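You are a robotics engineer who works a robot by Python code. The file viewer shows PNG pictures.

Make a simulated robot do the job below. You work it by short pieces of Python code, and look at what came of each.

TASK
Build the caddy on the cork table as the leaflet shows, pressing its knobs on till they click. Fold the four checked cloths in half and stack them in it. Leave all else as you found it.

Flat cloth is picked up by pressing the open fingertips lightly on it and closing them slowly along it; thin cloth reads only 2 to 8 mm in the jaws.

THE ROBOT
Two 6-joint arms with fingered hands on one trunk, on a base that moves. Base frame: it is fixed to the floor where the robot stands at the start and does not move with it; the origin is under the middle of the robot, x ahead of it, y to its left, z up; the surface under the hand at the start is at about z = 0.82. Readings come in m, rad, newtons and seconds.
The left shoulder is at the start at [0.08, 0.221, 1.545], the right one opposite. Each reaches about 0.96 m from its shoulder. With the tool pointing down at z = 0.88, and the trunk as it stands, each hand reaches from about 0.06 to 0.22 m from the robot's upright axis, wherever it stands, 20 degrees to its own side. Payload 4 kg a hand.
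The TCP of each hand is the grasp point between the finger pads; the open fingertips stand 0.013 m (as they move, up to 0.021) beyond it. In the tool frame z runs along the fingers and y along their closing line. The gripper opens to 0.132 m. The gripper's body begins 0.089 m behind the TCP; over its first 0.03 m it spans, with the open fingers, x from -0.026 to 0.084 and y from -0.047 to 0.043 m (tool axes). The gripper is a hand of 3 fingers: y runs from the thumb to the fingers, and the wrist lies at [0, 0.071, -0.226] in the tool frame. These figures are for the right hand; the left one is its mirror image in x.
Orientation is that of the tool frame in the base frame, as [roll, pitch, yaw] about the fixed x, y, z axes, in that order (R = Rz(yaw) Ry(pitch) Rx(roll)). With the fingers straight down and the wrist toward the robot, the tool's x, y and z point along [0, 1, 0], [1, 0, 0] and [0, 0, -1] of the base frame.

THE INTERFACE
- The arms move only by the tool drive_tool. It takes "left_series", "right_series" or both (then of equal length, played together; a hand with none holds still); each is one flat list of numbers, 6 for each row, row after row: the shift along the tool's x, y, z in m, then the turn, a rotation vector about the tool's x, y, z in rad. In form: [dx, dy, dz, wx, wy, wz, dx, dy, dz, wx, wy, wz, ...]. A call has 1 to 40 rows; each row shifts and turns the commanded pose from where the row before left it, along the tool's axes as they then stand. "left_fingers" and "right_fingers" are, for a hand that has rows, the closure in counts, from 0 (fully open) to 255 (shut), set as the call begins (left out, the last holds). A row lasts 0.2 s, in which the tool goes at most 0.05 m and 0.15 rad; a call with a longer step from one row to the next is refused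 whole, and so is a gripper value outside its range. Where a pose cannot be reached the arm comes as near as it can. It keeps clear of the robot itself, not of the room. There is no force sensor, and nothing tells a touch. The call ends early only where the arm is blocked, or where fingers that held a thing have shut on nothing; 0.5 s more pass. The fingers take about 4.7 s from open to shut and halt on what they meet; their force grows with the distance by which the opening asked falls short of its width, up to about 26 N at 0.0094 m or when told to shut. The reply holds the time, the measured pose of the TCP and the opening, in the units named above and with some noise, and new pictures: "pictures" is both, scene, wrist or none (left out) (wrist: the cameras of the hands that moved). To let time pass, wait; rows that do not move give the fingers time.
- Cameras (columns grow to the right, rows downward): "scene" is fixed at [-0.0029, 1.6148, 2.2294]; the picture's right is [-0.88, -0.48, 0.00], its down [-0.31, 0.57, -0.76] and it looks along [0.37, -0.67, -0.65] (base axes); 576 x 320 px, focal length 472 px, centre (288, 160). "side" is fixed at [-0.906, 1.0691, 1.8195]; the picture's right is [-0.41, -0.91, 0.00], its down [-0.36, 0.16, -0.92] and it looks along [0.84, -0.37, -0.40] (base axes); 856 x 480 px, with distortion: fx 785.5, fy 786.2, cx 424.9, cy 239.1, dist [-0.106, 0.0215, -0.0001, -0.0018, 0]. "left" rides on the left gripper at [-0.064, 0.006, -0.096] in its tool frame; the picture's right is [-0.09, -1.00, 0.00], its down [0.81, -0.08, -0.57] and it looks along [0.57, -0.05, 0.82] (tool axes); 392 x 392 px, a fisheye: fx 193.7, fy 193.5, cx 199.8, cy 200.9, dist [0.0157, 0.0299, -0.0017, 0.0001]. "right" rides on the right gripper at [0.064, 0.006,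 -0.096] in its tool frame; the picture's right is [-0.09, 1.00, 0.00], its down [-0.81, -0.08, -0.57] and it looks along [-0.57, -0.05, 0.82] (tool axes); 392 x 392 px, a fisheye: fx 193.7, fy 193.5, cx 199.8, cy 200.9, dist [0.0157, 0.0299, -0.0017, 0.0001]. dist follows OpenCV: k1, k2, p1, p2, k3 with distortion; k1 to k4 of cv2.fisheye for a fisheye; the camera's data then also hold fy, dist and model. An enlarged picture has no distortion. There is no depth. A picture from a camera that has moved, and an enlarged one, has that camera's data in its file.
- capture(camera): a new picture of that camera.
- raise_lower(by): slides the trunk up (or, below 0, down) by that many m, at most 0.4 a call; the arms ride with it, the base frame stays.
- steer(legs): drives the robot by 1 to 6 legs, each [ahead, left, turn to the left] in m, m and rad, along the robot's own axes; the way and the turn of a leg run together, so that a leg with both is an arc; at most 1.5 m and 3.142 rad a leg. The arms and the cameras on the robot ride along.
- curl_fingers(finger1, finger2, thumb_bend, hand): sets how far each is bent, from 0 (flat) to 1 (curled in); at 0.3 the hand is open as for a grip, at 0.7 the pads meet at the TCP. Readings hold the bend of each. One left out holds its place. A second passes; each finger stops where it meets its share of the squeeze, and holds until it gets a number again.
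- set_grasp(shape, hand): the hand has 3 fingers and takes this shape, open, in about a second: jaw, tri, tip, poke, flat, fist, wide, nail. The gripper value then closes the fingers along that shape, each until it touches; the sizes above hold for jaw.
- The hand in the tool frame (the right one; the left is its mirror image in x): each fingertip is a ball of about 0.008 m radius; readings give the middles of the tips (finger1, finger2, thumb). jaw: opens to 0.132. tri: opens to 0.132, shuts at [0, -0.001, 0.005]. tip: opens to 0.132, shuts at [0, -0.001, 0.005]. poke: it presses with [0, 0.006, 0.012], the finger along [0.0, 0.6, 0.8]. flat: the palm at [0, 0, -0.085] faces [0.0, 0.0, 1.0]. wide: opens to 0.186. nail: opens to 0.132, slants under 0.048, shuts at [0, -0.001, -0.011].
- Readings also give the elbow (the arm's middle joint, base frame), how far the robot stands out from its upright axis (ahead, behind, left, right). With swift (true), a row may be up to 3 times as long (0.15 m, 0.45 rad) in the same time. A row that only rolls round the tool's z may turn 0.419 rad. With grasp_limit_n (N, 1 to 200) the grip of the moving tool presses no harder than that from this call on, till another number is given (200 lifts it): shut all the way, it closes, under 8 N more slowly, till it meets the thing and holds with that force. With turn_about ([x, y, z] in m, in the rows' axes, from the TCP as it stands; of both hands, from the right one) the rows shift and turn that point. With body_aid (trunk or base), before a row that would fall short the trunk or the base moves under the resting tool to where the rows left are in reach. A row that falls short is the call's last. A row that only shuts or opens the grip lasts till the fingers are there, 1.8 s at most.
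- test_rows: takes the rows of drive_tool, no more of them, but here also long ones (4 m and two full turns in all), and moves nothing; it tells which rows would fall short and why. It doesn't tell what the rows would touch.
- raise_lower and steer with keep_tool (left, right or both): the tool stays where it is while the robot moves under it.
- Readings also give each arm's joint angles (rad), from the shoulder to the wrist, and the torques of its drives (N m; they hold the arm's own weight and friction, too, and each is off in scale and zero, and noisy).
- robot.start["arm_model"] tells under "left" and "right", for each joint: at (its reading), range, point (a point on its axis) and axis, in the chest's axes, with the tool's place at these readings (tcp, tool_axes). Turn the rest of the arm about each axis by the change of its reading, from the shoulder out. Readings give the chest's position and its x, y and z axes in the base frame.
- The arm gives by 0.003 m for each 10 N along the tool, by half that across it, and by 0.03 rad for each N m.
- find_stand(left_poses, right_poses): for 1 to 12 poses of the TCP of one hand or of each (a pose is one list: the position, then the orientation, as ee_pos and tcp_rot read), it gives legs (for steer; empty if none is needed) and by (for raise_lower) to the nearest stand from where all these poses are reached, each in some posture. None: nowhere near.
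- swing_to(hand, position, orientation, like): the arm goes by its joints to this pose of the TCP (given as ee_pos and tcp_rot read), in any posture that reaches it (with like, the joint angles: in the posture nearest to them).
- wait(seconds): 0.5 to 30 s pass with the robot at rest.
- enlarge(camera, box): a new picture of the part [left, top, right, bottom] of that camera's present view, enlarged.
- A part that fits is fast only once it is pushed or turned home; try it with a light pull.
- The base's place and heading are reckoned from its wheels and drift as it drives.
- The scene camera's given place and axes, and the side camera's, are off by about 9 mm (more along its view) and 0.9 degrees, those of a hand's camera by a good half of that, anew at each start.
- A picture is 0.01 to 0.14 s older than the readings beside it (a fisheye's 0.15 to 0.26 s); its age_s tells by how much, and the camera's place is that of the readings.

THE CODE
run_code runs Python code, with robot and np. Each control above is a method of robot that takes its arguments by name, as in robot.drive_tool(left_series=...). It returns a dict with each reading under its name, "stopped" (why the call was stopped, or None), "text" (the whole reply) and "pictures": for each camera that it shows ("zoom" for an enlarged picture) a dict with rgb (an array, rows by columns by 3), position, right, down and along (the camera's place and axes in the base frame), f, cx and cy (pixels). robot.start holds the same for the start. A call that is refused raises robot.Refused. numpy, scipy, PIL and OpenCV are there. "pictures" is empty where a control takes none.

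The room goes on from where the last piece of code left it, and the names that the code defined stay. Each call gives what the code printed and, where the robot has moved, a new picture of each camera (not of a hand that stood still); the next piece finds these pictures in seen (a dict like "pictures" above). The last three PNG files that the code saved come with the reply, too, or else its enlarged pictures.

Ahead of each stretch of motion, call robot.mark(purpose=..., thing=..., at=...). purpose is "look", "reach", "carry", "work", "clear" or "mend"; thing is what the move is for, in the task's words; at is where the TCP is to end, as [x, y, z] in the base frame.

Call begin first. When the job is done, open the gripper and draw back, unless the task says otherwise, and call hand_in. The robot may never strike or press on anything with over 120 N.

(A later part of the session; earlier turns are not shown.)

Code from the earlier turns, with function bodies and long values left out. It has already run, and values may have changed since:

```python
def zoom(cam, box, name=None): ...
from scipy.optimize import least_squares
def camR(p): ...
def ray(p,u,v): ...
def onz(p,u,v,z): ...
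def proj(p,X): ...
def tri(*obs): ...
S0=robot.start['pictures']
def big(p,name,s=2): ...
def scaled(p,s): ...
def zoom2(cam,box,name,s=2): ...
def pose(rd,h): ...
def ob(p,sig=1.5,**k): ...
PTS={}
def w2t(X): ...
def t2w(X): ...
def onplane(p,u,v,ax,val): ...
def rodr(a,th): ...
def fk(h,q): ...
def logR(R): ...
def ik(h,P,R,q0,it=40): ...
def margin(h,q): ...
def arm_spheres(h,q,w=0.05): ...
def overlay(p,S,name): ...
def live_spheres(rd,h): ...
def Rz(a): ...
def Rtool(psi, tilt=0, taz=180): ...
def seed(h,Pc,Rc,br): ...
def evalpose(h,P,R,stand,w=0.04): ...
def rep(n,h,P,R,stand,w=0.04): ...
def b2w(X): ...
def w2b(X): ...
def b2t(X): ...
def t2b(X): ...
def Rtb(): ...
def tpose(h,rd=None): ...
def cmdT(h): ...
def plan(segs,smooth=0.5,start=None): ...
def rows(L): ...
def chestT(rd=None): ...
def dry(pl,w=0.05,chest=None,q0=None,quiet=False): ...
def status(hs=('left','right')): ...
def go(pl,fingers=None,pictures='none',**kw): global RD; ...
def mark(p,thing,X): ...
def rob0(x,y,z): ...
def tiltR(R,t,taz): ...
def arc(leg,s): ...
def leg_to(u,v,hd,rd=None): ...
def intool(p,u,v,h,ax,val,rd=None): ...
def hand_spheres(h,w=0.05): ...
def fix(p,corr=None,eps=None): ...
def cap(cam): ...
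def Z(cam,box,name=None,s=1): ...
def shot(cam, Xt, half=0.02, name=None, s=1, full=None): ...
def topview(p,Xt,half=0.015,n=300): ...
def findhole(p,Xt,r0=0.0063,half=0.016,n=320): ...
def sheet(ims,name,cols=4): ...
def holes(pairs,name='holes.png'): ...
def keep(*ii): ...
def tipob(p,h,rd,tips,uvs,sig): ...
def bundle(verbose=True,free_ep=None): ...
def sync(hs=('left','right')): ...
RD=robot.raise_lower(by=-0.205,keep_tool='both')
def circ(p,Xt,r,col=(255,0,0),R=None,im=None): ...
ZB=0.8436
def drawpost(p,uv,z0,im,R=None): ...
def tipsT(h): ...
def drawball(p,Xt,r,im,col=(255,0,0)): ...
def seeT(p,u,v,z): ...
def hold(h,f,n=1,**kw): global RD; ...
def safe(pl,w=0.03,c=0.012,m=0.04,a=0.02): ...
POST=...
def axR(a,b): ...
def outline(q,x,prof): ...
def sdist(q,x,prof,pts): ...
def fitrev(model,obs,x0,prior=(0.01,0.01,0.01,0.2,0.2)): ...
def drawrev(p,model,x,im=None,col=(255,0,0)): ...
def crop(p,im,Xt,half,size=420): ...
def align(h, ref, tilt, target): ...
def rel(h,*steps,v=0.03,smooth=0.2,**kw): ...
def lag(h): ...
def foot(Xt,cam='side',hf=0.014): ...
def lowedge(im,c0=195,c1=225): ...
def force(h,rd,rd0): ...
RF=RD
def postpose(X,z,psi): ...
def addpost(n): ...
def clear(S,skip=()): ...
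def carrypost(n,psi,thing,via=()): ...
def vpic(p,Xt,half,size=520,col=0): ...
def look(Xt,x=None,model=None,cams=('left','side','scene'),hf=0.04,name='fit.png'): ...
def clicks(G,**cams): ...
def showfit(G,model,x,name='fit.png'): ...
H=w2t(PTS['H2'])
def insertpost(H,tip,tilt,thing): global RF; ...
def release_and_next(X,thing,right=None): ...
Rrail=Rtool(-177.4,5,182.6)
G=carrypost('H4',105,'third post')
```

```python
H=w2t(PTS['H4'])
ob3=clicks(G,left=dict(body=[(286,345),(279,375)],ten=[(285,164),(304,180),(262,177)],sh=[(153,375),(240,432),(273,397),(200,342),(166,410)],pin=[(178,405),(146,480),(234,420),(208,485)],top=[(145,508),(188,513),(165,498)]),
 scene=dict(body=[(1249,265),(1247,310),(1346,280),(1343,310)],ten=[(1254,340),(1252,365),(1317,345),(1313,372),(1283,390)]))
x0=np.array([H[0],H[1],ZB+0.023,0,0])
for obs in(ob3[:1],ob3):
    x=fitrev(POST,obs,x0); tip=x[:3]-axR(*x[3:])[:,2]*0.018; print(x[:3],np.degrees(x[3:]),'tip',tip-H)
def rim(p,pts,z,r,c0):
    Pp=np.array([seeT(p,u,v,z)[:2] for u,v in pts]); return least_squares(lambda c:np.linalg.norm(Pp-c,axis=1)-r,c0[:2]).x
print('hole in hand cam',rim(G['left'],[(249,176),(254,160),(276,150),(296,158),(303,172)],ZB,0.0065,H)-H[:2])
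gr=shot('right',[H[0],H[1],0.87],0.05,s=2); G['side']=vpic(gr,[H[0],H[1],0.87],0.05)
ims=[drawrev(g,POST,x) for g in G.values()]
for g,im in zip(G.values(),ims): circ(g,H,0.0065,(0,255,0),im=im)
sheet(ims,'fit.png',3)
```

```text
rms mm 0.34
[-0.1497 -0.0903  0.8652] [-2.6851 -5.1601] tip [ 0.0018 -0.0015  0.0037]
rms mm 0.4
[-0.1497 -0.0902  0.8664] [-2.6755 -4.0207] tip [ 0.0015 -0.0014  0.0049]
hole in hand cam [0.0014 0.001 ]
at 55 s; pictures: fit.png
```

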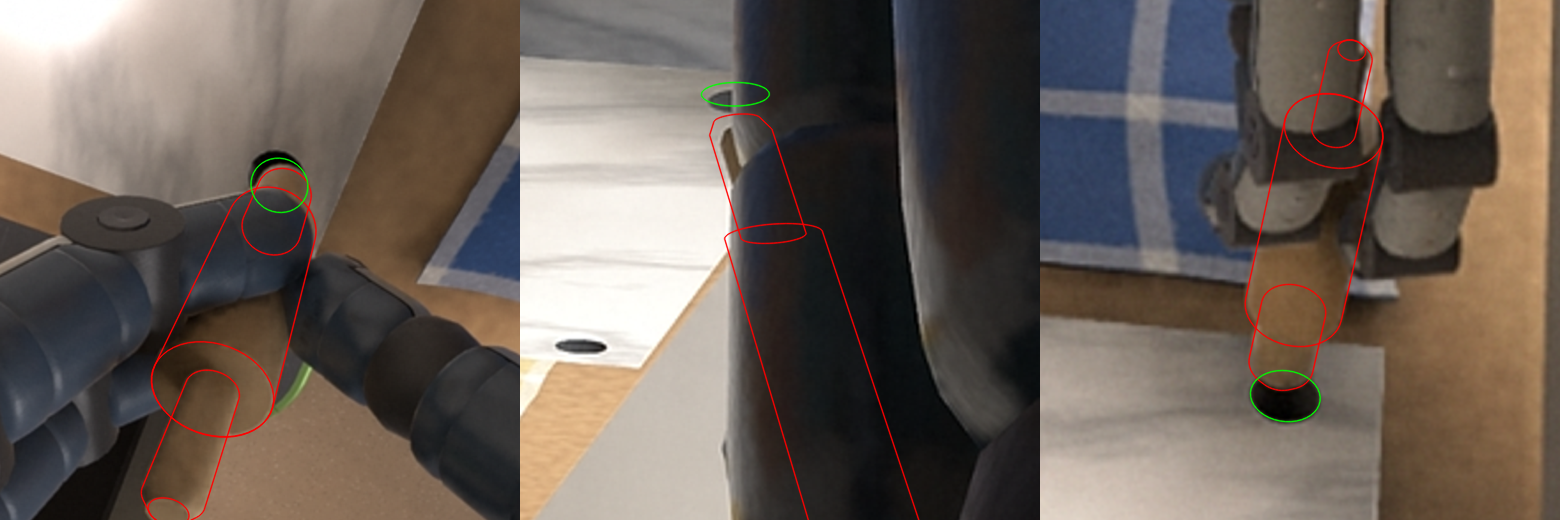

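```python
def shifted(p,d):
    q=dict(p); q['position']=np.array(p['position'])-Rtb()@np.array([d[0],d[1],d[2] if len(d)>2 else 0]); return q
ob3[0]=(shifted(ob3[0][0],[0.0014,0.001]),ob3[0][1])
x=fitrev(POST,ob3,x0); tip=x[:3]-axR(*x[3:])[:,2]*0.018; print(x[:3],np.degrees(x[3:]),'tip',tip-H)
if np.linalg.norm((tip-H)[:2])<0.0035: G=insertpost(H,tip-H,np.degrees(x[3:]),'third post')
```

```text
rms mm 0.47
[-0.1499 -0.0908  0.8669] [-2.3396 -4.577 ] tip [ 0.0014 -0.0019  0.0054]
left T [-0.1454 -0.094   0.8748] off cmd mm [ 0.3 -0.4  2.5] deg [-0.26 -0.25  0.24] w 0.009 tq [0.06, 8.46, -1.06, 3.56, -0.01, 0.23, -0.01]
[[-0.0121, 0.003, 0.0031], [0.0122, 0.0159, 0.0046], [0.0001, -0.0077, 0.0013]] [4.8 6.3]
at 57 s; pictures: scene, left, side, fit.png
```

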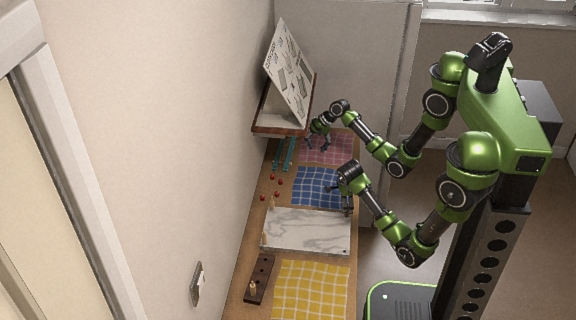

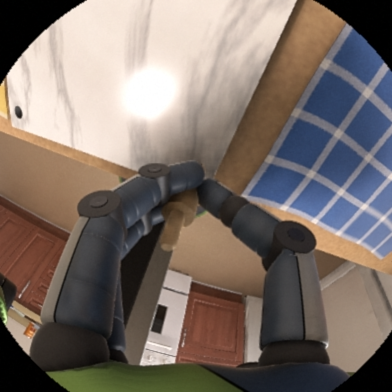

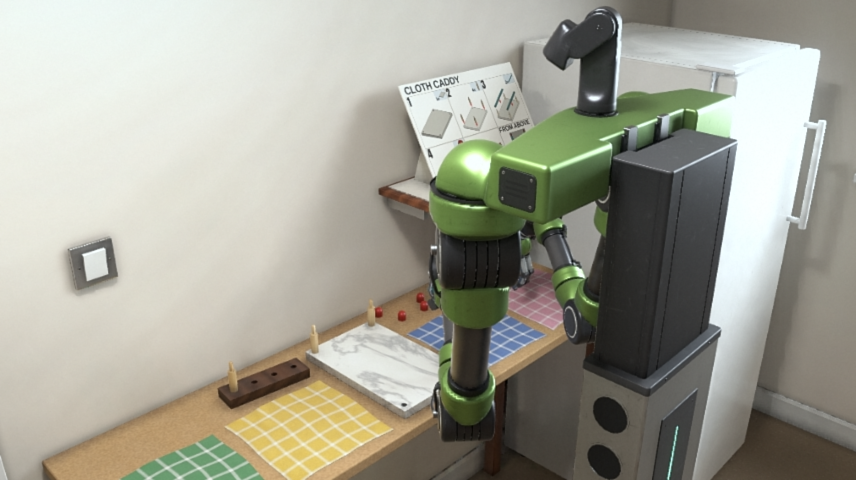

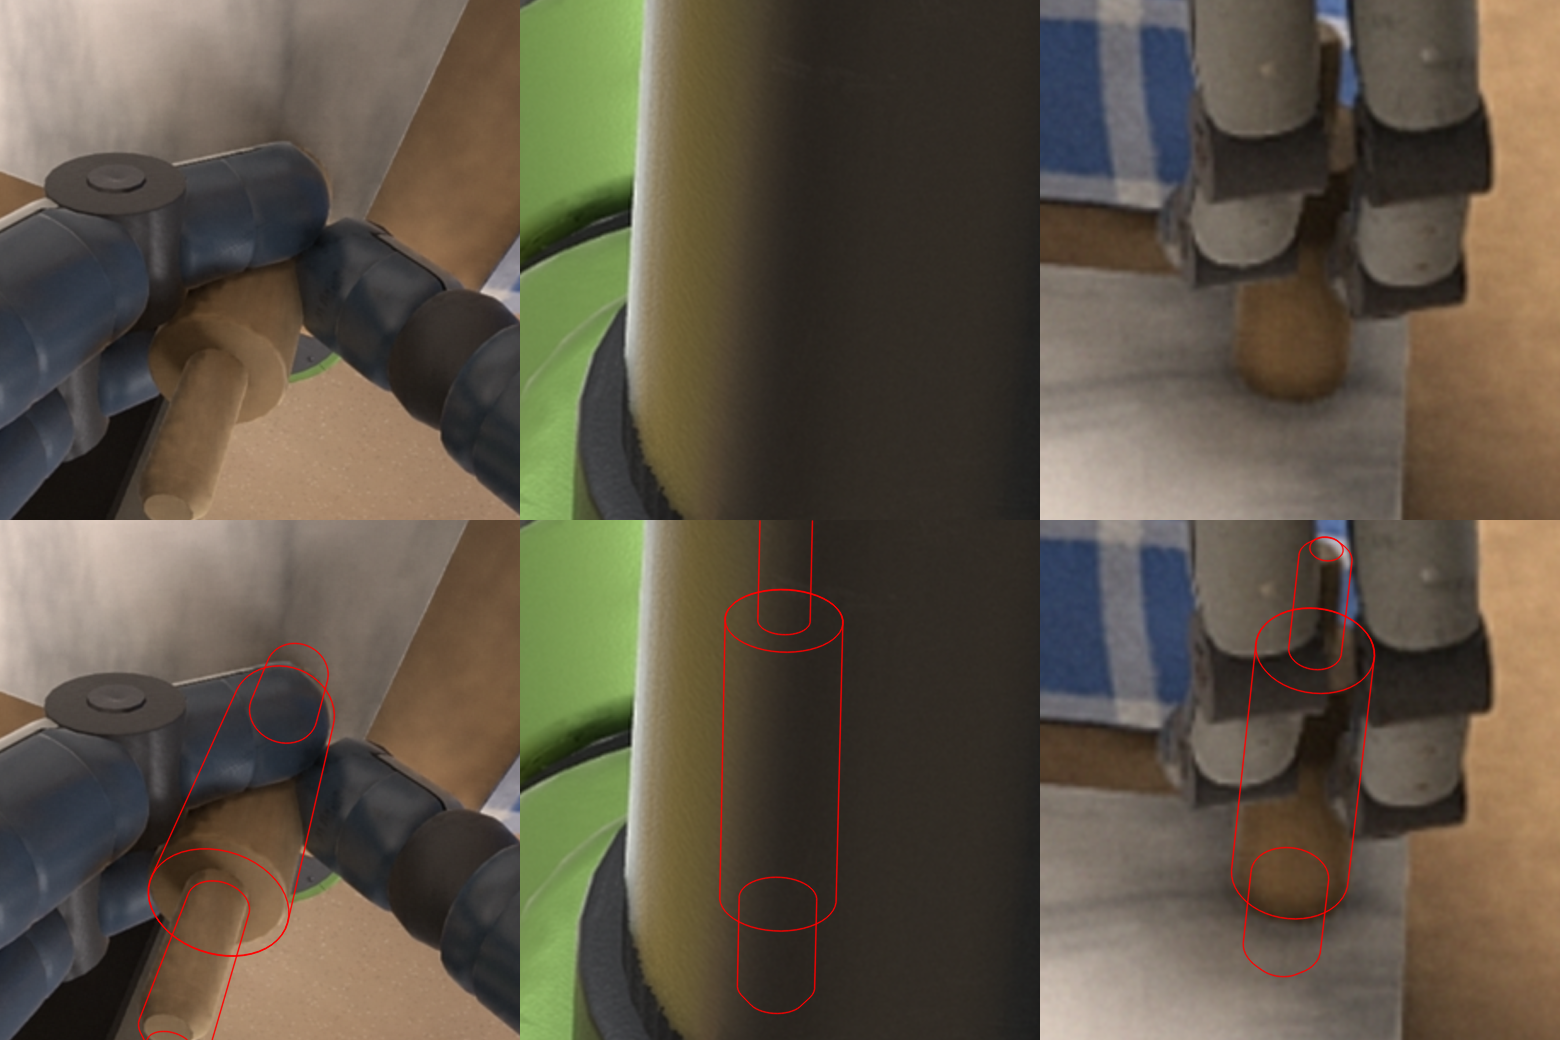

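```python
G=release_and_next(np.array([0.1511,0.3141,0.9164])+[-0.0008,-0.0003,0],'fourth post')
if G:
    sheet([g['rgb'] for g in G.values()],'pick.png',3)
    hold('left',255)
    G=carrypost('H3',125,'fourth post')
```

```text
left T [-0.145  -0.0936  0.8738] off cmd mm [ 0.7 -0.1 -0.5] deg [-0.17 -0.17  0.12] w 0.0378 tq [0.71, 12.22, -1.09, 6.3, 0.3, 0.26, 0.14]
left rows 20 margin (0.16, 'j', 6, 5) clear (0.022, 'wall', 15, 17) err 0 dq 0.1 end [ 0.2   0.57  1.3   0.39 -1.39  2.43]
between arms (0.155, 21, 36, 0)
left T [0.155  0.3117 0.8783] off cmd mm [ 1.1 -0.5 -0.7] deg [-0.02 -0.09  0.03] w 0.0376 tq [-0.27, 19.13, -1.04, 6.0, 0.18, 0.3, 0.22]
left T [0.1549 0.3117 0.8782] off cmd mm [ 1.  -0.6 -0.8] deg [-0.07 -0.06  0.03] w 0.0106 tq [-0.23, 20.04, -0.63, 6.34, 0.48, 0.33, 0.08]
[[-0.0112, 0.0083, 0.0043], [0.0111, 0.0138, 0.0052], [-0.0005, -0.0107, 0.0021]] [0.7, 0.67, 0.67] 65.1
left rows 16 margin (0.24, 'j', 4, 14) clear (0.026, 'wall', 15, 0) err 0 dq 0.13 end [-0.33 -0.13  2.33  0.34 -1.66  2.63]
between arms (0.292, 21, 36, 16)
left T [-0.1459  0.0868  0.9001] off cmd mm [ 1.  -0.7 -0.4] deg [-0.22  0.17  0.11] w 0.0096 tq [0.59, 5.85, -0.61, 5.67, 0.32, 0.4, 0.19]
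[[-0.0111, 0.0056, 0.0046], [0.0111, 0.0138, 0.0052], [-0.0005, -0.0107, 0.0021]]
at 69 s; pictures: scene, left, side, pick.png, fit.png
```

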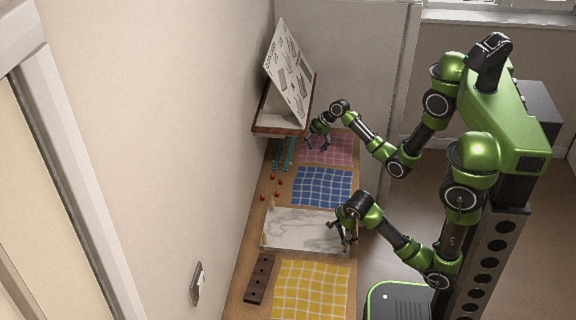

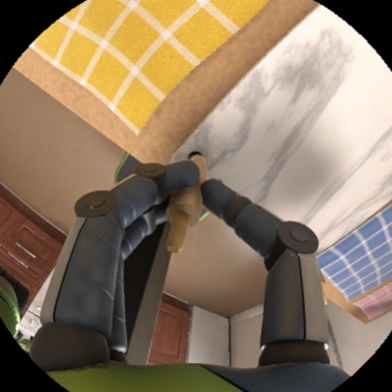

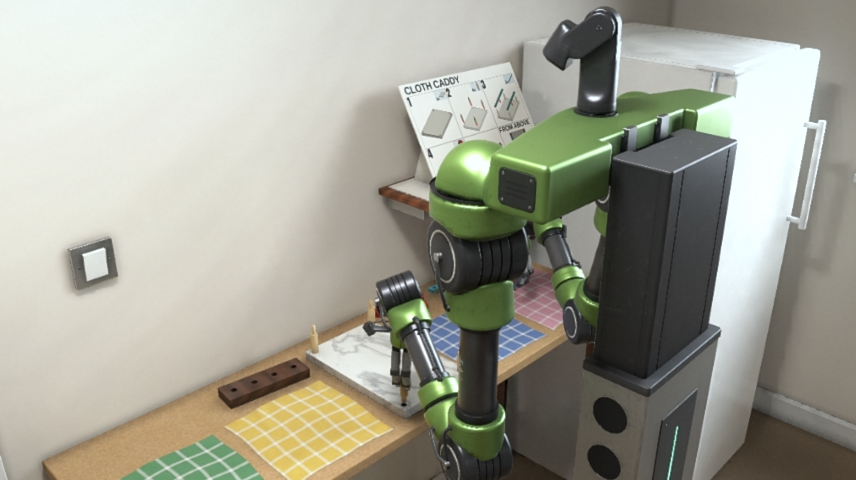

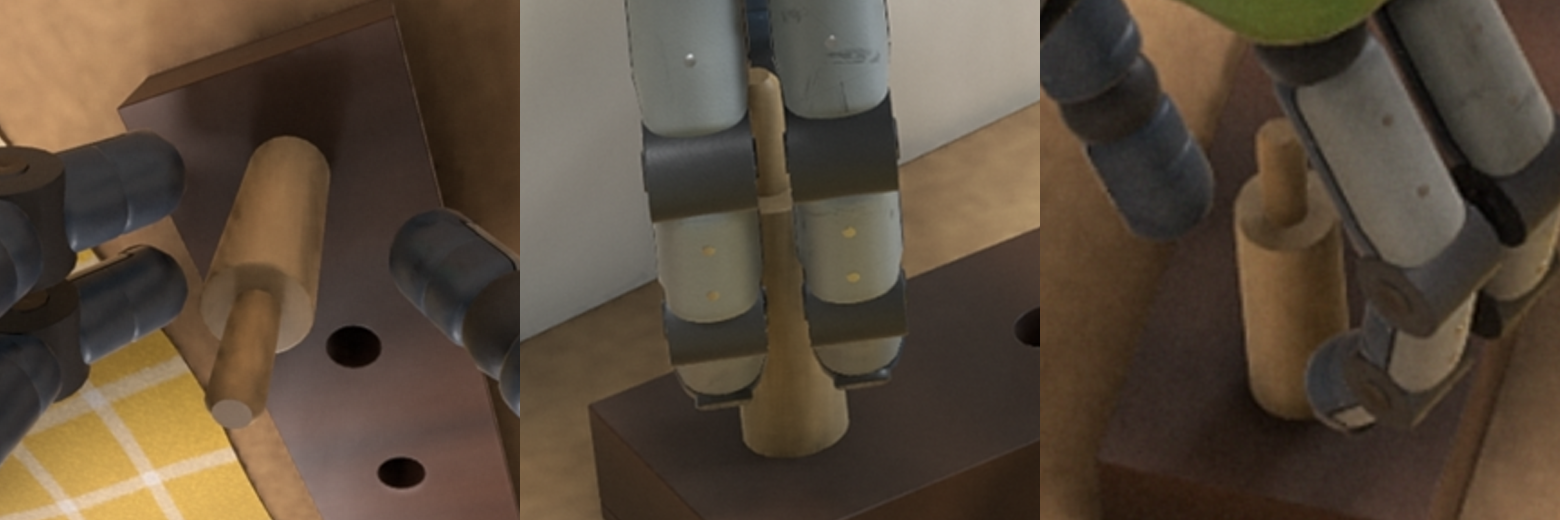

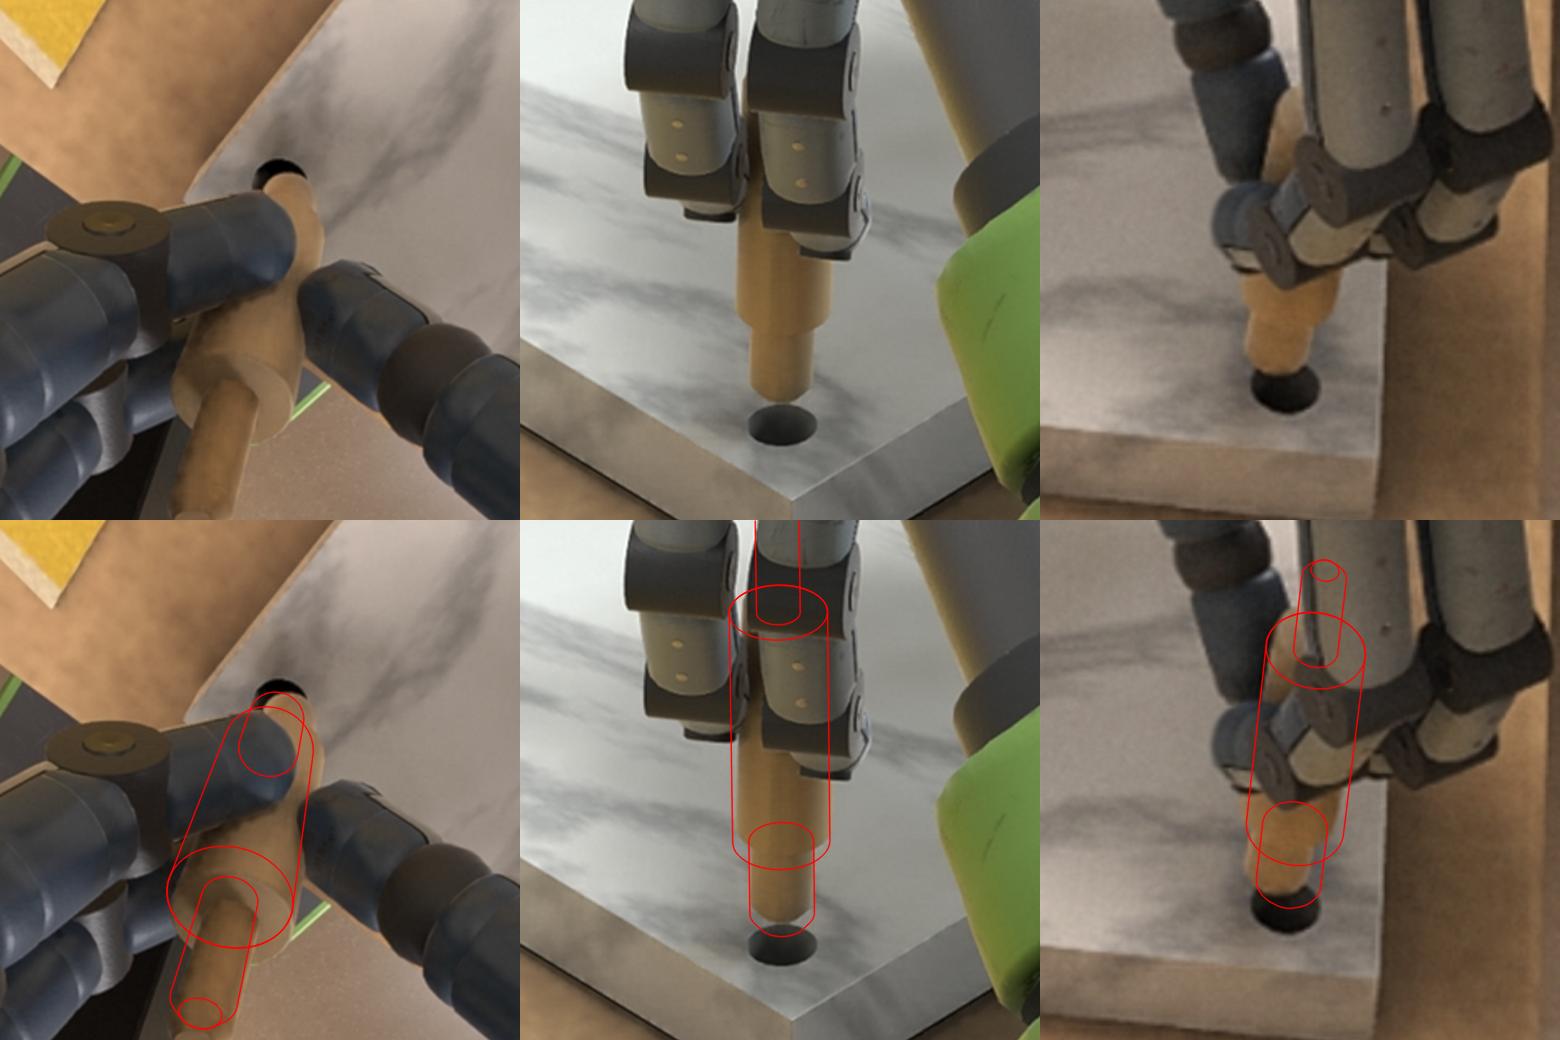

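```python
H=w2t(PTS['H3'])
ob3=clicks(G,left=dict(body=[(323,235),(302,365),(180,355)],ten=[(293,172),(316,192)],sh=[(172,390),(262,441),(293,405),(225,352)],pin=[(196,420),(174,490),(255,425),(238,495)]),
 side=dict(body=[(738,240),(736,305),(831,275),(831,305),(783,333)],ten=[(750,340),(750,378),(813,338),(812,378),(781,403)]),
 scene=dict(body=[(1241,290),(1339,280),(1270,125)],ten=[(1248,330),(1245,352),(1312,335),(1309,355),(1277,376)]))
dh=rim(G['left'],[(252,183),(259,166),(279,158),(297,164),(306,175)],ZB,0.0065,H)-H[:2]; print(dh)
ob3[0]=(shifted(ob3[0][0],dh),ob3[0][1])
x0=np.array([H[0],H[1],ZB+0.024,0,0])
for obs in(ob3[:1],ob3[1:],ob3):
    x=fitrev(POST,obs,x0); tip=x[:3]-axR(*x[3:])[:,2]*0.018; print(x[:3],np.degrees(x[3:]),'tip',tip-H)
showfit(G,POST,x,'pre.png')
if np.linalg.norm((tip-H)[:2])<0.0035: G=insertpost(H,tip-H,np.degrees(x[3:]),'fourth post')
```

```text
[ 0.0002 -0.0002]
rms mm 0.17
[-0.1489  0.0884  0.8665] [ 0.598  -4.3715] tip [ 0.002  -0.0018  0.005 ]
rms mm 0.27
[-0.1481  0.0883  0.8678] [ 1.3219 -2.8784] tip [ 0.0023 -0.0016  0.0063]
rms mm 0.34
[-0.1483  0.0887  0.8679] [ 0.1964 -3.6471] tip [ 0.0024 -0.0017  0.0064]
left T [-0.1455  0.0885  0.8748] off cmd mm [ 0.6 -0.8  3.3] deg [-0.02 -0.19  0.09] w 0.0096 tq [0.48, 2.99, -0.41, 3.08, 0.15, 0.15, 0.08]
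[[-0.0111, 0.0056, 0.0046], [0.0118, 0.0139, 0.0039], [-0.0005, -0.0107, 0.0021]] [8.6 7.6]
at 71 s; pictures: scene, left, side, pre.png, fit.png
```

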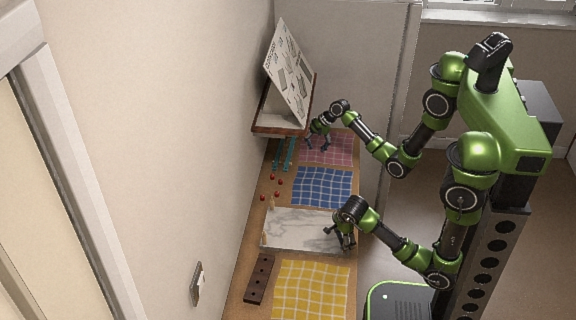

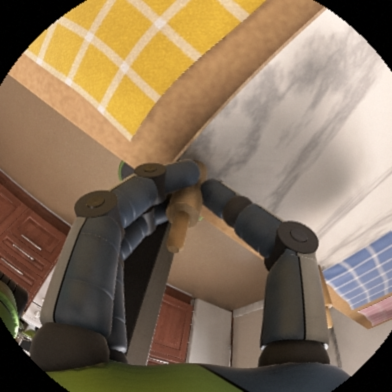

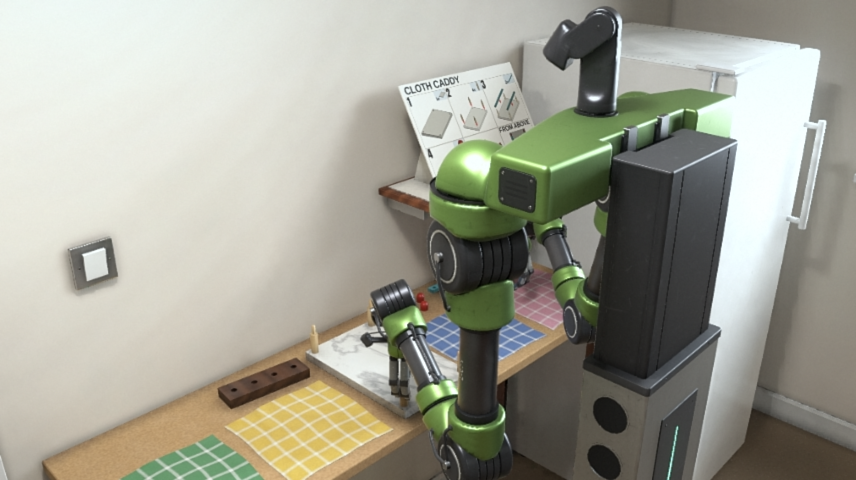

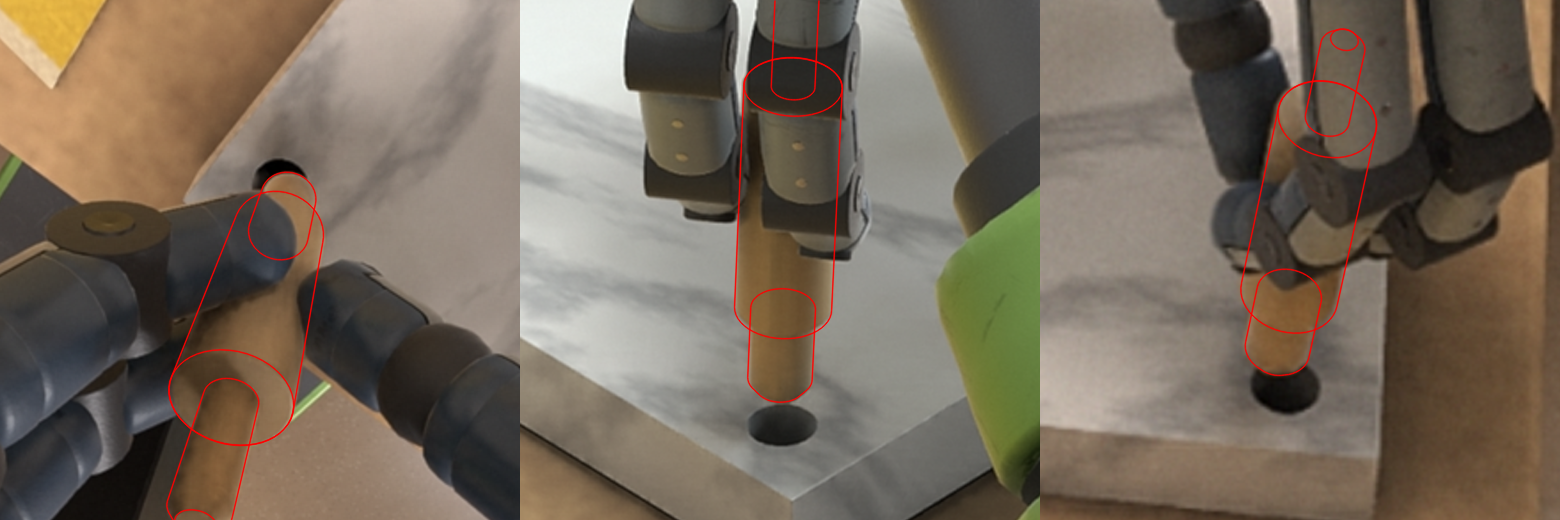

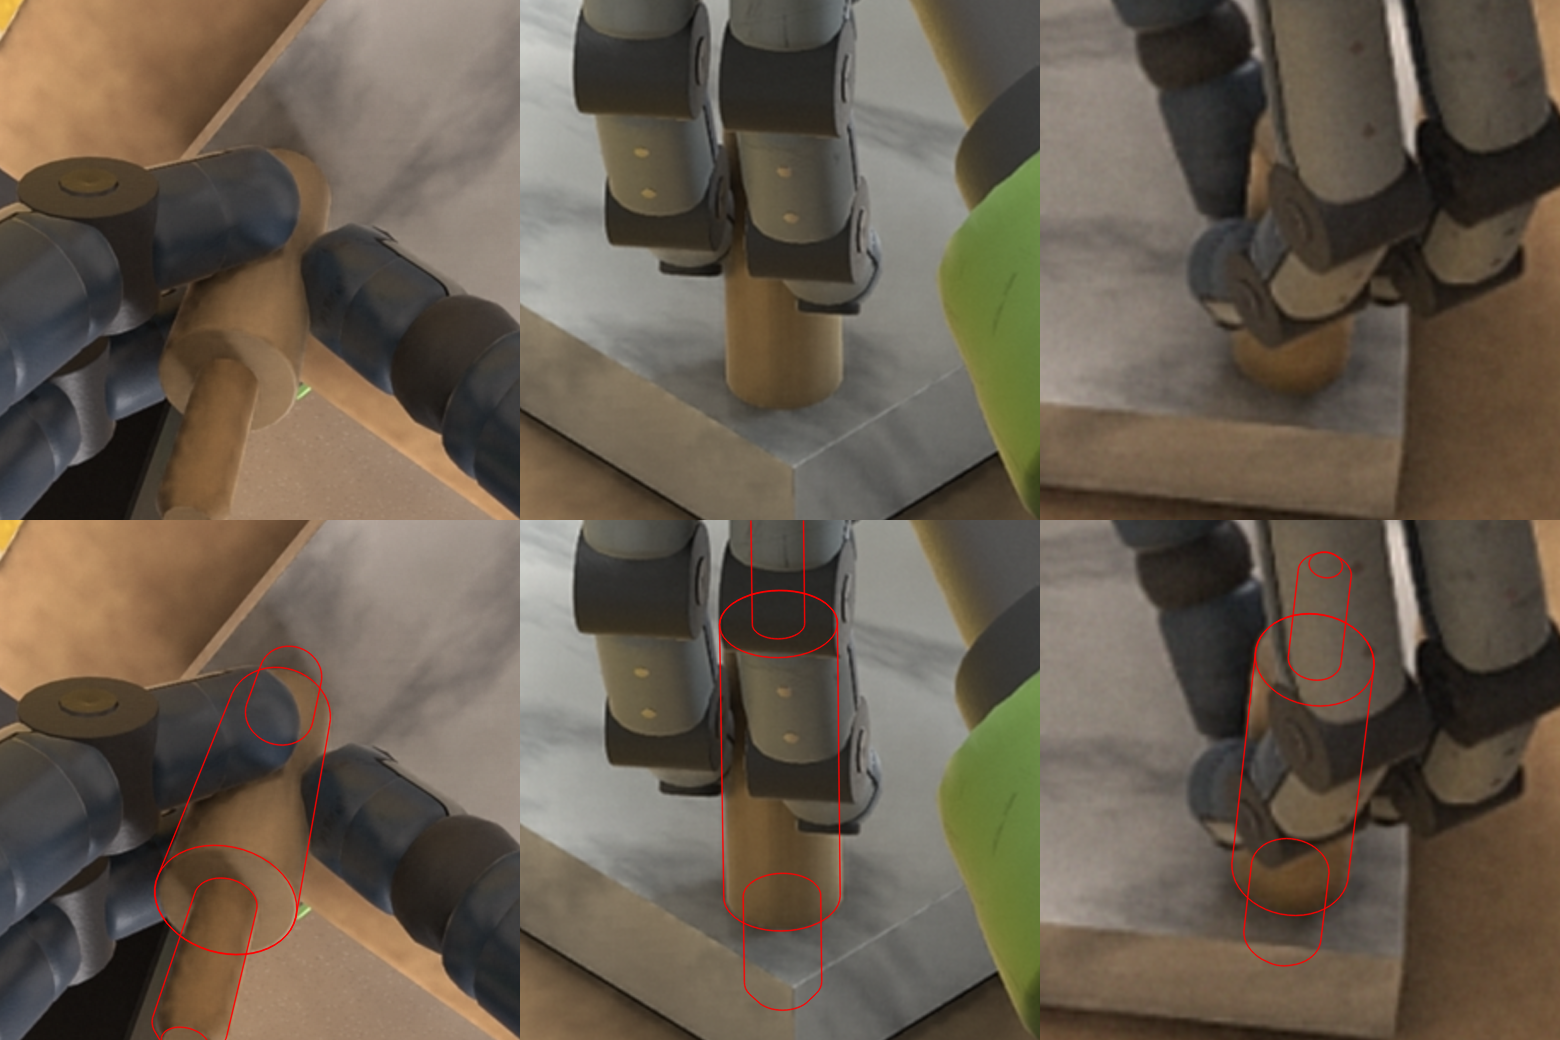

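```python
CP={c:w2t(fix(S0[c])['position']) for c in('side','scene')}
def vis(S,X,cam):
    o=CP[cam] if isinstance(cam,str) else cam; d=np.array(X)-o; L=np.linalg.norm(d); d=d/L; t=np.clip((S[:,:3]-o)@d,0,L)
    return float((np.linalg.norm(S[:,:3]-o-t[:,None]*d,axis=1)-S[:,3]).min())
PIN={n:w2t(PTS[n])*[1,1,0]+[0,0,0.9156] for n in('H1','H2','H3','H4')}
c,C=chestT(); print(c); ST=(c[0],c[1],np.degrees(np.arctan2(C[1,0],C[0,0])),c[2])
res=[]
for u in(-0.1,-0.05,0,0.05,0.1):
  for v in(0.25,0.3,0.35,0.42,0.5):
    for z in(0.95,1.0,1.08):
        q,e,S=evalpose('left',[u,v,z],Rtool(150),ST)
        if e>1e-3 or margin('left',q).min()<0.05: continue
        vs=[vis(S,PIN[n],cm) for cm in CP for n in PIN]; res.append((round(min(vs),3),u,v,z,np.round(vs,2)))
for r in sorted(res,key=lambda r:-r[0])[:12]: print(r)
h1=Z('right',[0,10,170,290],'h1.png',2)
h2=shot('scene',[0.145,-0.48,0.845],0.11,'h2.png',2)
```

```text
[-0.5283  0.0006  1.3397]
(0.005, 0.1, 0.42, 1.0, array([0.  , 0.02, 0.01, 0.03, 0.11, 0.03, 0.04, 0.14]))
(0.002, 0.05, 0.5, 1.0, array([0.01, 0.05, 0.  , 0.03, 0.17, 0.1 , 0.08, 0.16]))
(-0.003, 0.1, 0.5, 0.95, array([-0.  ,  0.03,  0.02,  0.03,  0.2 ,  0.11,  0.06,  0.15]))
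(-0.005, 0.1, 0.35, 1.0, array([ 0.02, -0.01, -0.  ,  0.02,  0.06,  0.01,  0.02,  0.12]))
(-0.005, 0.1, 0.42, 0.95, array([ 0.02,  0.04, -0.01,  0.02,  0.14,  0.06,  0.06,  0.15]))
(-0.013, 0.05, 0.5, 0.95, array([ 0.02,  0.06, -0.01,  0.02,  0.21,  0.13,  0.09,  0.17]))
(-0.013, 0.1, 0.5, 1.0, array([-0.01,  0.01,  0.03,  0.04,  0.16,  0.08,  0.05,  0.14]))
(-0.016, 0.05, 0.5, 1.08, array([-0.02,  0.01,  0.03,  0.04,  0.12,  0.06,  0.06,  0.14]))
(-0.017, 0.05, 0.42, 1.0, array([ 0.02,  0.03, -0.02,  0.02,  0.12,  0.06,  0.05,  0.14]))
(-0.018, 0.1, 0.35, 0.95, array([ 0.03,  0.  , -0.02,  0.02,  0.1 ,  0.02,  0.03,  0.14]))
(-0.018, 0.1, 0.42, 1.08, array([-0.02, -0.01,  0.04,  0.05,  0.05, -0.01,  0.02,  0.11]))
(-0.022, 0, 0.5, 1.0, array([ 0.03,  0.06, -0.02,  0.01,  0.19,  0.13,  0.09,  0.17]))
at 71 s; pictures: h1.png, h2.png
```

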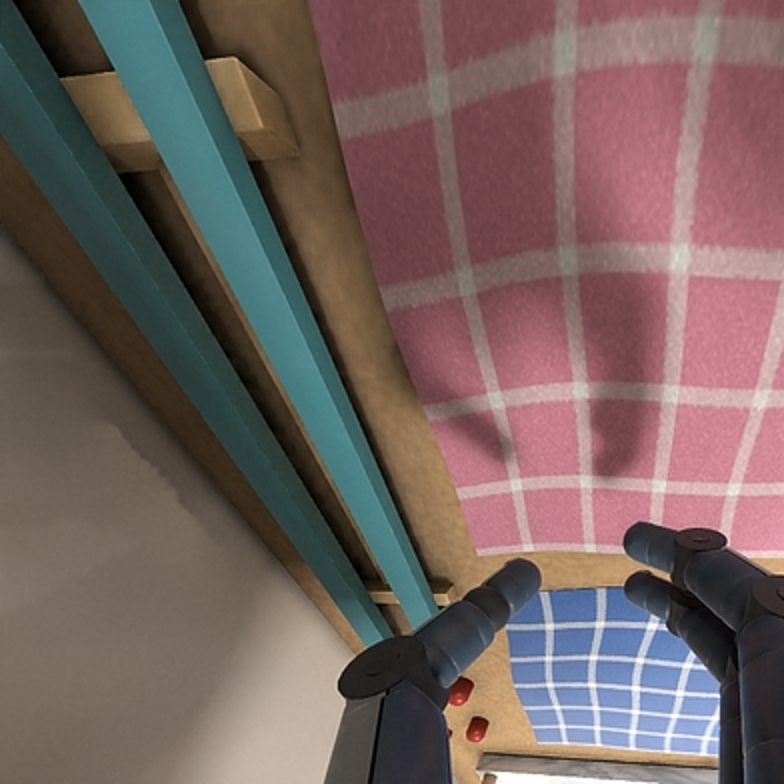

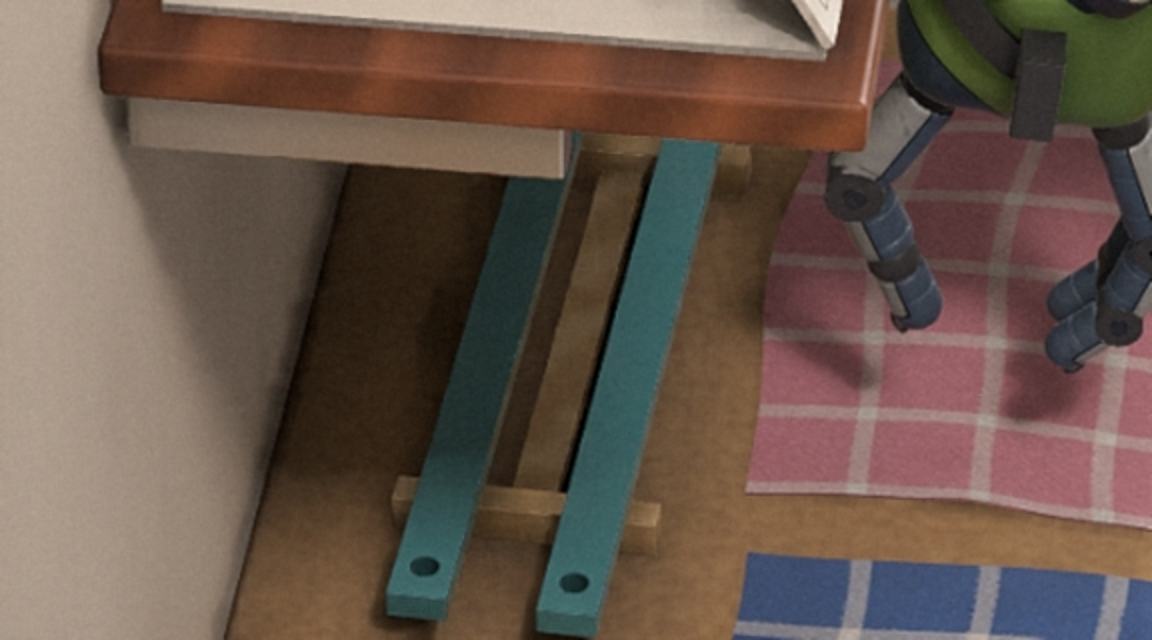

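```python
def arm_spheres(h,q,w=0.05):
    P,R,pts,axs=fk(h,q); hs=hand_spheres(h,w); L=list(np.c_[P+hs[:,:3]@R.T,hs[:,3]])
    a=axs[5]; b=axs[4]; c=np.cross(a,b); L.append([*pts[5],0.036])
    for t in(-0.028,0.028):
        for an in np.arange(8)*np.pi/4: L.append([*(pts[5]+a*t+0.023*(b*np.cos(an)+c*np.sin(an))),0.014])
    for t in(-0.045,0.045): L.append([*(pts[5]+a*t),0.012])
    for t in np.linspace(0.18,1,7): L.append([*(pts[5]+(pts[4]-pts[5])*t),0.04 if t<0.7 else 0.05])
    L.append([*((pts[4]+pts[3])/2),0.055])
    for t in(-0.025,0.025): L.append([*(pts[3]+axs[3]*t),0.062])
    for t in np.linspace(0.15,1,6): L.append([*(pts[3]+(pts[1]-pts[3])*t),0.058])
    return np.array(L)
Pn,Rn=cmdT('left'); up=max(0,lag('left')[2]-0.0005)
mark('clear','fourth post',Pn+[0,0,0.06])
go(plan([dict(left=(Pn+[0,0,up],None),t=0.2),dict(left=(None,None),t=0.8)],0.1),fingers={'left':184})
RA=[w2t(PTS['RAl']),w2t(PTS['RAr'])]; RB=[w2t(PTS['RBl']),w2t(PTS['RBr'])]
def railgrip(Rr):
    d=Rr[1]-Rr[0]; d[2]=0; d/=np.linalg.norm(d); psi=np.degrees(np.arctan2(d[1],d[0]))-90
    Pg=Rr[0]+d*0.11; Pg[2]=0.8446; return Pg,psi
Pg,psi=railgrip(RA); print(Pg,psi)
sync(['right']); Pn,Rn=cmdT('left')
segs=[dict(left=([Pn[0],Pn[1],0.935],None),right=([0.03,-0.451,0.882],Rtool(psi+3,9,psi)),v=0.14),
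      dict(left=([Pn[0]+0.02,Pn[1]+0.05,0.96],None),right=([0.06,-0.452,0.872],Rtool(psi+1,13,psi))),
      dict(left=([0.06,0.38,0.995],Rtool(148)),right=(Pg+[-0.001,0,0.019],Rtool(psi,12,psi))),
      dict(left=([0.09,0.42,1.0],Rtool(150)),right=(Pg+[0,0,0.016],Rtool(psi,8,psi)),v=0.1)]
pl=plan(segs,0.4); mark('reach','first rail',Pg)
if RD['left_width']>0.03 and safe(pl,0.034):
    go(pl); G=look(Pg,cams=('right','side','scene'),hf=0.05)
```

```text
left T [-0.1454  0.0887  0.8742] off cmd mm [ 0.6 -0.6 -0.1] deg [ 0.04 -0.08  0.15] w 0.0378 tq [0.69, 5.98, -0.59, 5.74, 0.27, 0.33, 0.06]
[ 0.1229 -0.4536  0.8446] -182.48968724139556
left rows 15 margin (0.04, 'j', 6, 6) clear (0.036, 'postH3', 18, 0) err 0 dq 0.12 end [ 0.46  0.59  1.63  0.57 -1.75  2.4 ]
right rows 15 margin (0.3, 'j', 7, 14) clear (0.016, 'shelf', 29, 15) err 0 dq 0.08 end [ 0.45  0.42  1.44  0.33 -1.09  2.7 ]
between arms (0.296, 21, 53, 0)
left T [0.0909 0.4199 0.9992] off cmd mm [ 0.9 -0.1 -0.8] deg [ 0.21 -0.09 -0.12] w 0.0376 tq [0.72, 18.36, -0.88, 5.71, 0.39, 0.36, -0.02]
right T [ 0.1238 -0.4537  0.8611] off cmd mm [ 0.8 -0.1  0.5] deg [-0.18 -0.22 -0.3 ] w 0.034 tq [-1.22, 18.49, -0.37, 6.08, 0.05, 0.74, 0.11]
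at 75 s; pictures: scene, right, left, side, fit.png
```

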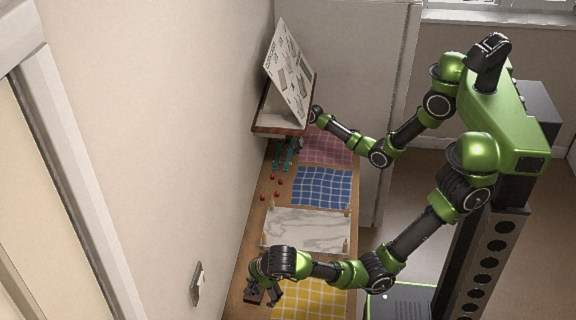

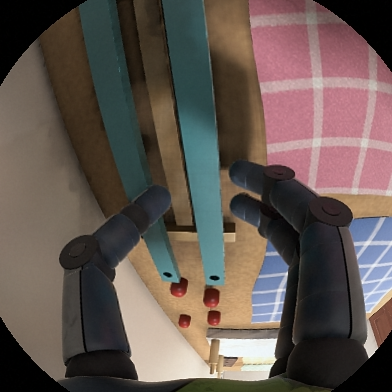

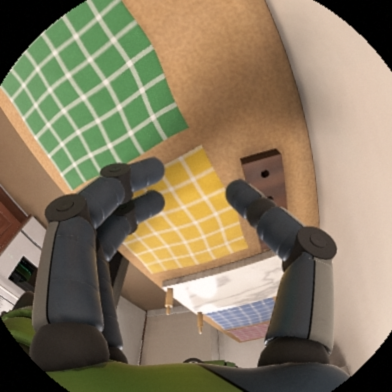

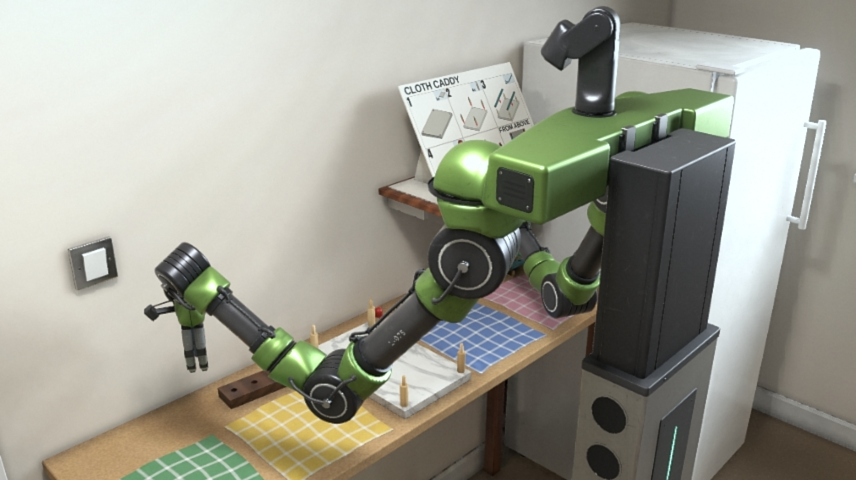

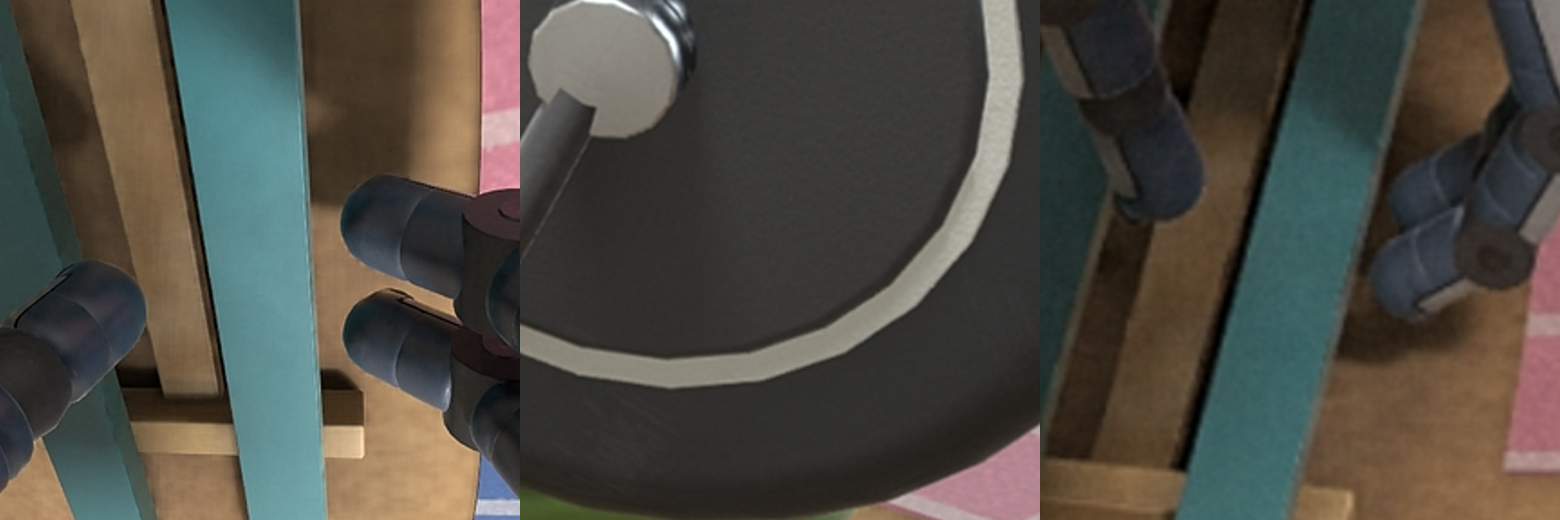

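```python
for uv in[(166,20),(195,180),(222,380),(243,500),(299,20),(309,190),(318,360),(324,500)]: print(seeT(G['right'],*uv,0.8456))
print('model line', [ (round(v,3), round(float(np.interp(v,[RA[1][1],RA[0][1]],[RA[1][0],RA[0][0]])),4)) for v in(-0.5,-0.46,-0.42,-0.39)])
holes([('right','RAl'),('right','RBl'),('scene','RAl'),('scene','RBl')])
k1=Z('right',[165,262,235,335],'k1.png',2)
k1s=shot('scene',[0.17,-0.23,0.835],0.065,'k1s.png',2)
print(tipsT('right'))
```

```text
[ 0.1316 -0.498   0.8456]
[ 0.1322 -0.4714  0.8456]
[ 0.1353 -0.4245  0.8456]
[ 0.1366 -0.3843  0.8456]
[ 0.1112 -0.4954  0.8456]
[ 0.1122 -0.4677  0.8456]
[ 0.1138 -0.4293  0.8456]
[ 0.116  -0.3846  0.8456]
model line [(-0.5, 0.1209), (-0.46, 0.1227), (-0.42, 0.1244), (-0.39, 0.1257)]
0 right RAl off mm [-0.14 -0.67] r 5.17 fit 0.07
1 right RBl off mm [-0.44  0.65] r 5.14 fit 0.09
2 scene RAl off mm [0.25 0.12] r 4.86 fit 0.08
3 scene RBl off mm [-0.24  0.72] r 4.88 fit 0.11
[[ 0.0991 -0.4641  0.8527]
 [ 0.1001 -0.4404  0.8526]
 [ 0.1492 -0.4544  0.8612]]
at 75 s; pictures: holes.png, k1.png, k1s.png
```

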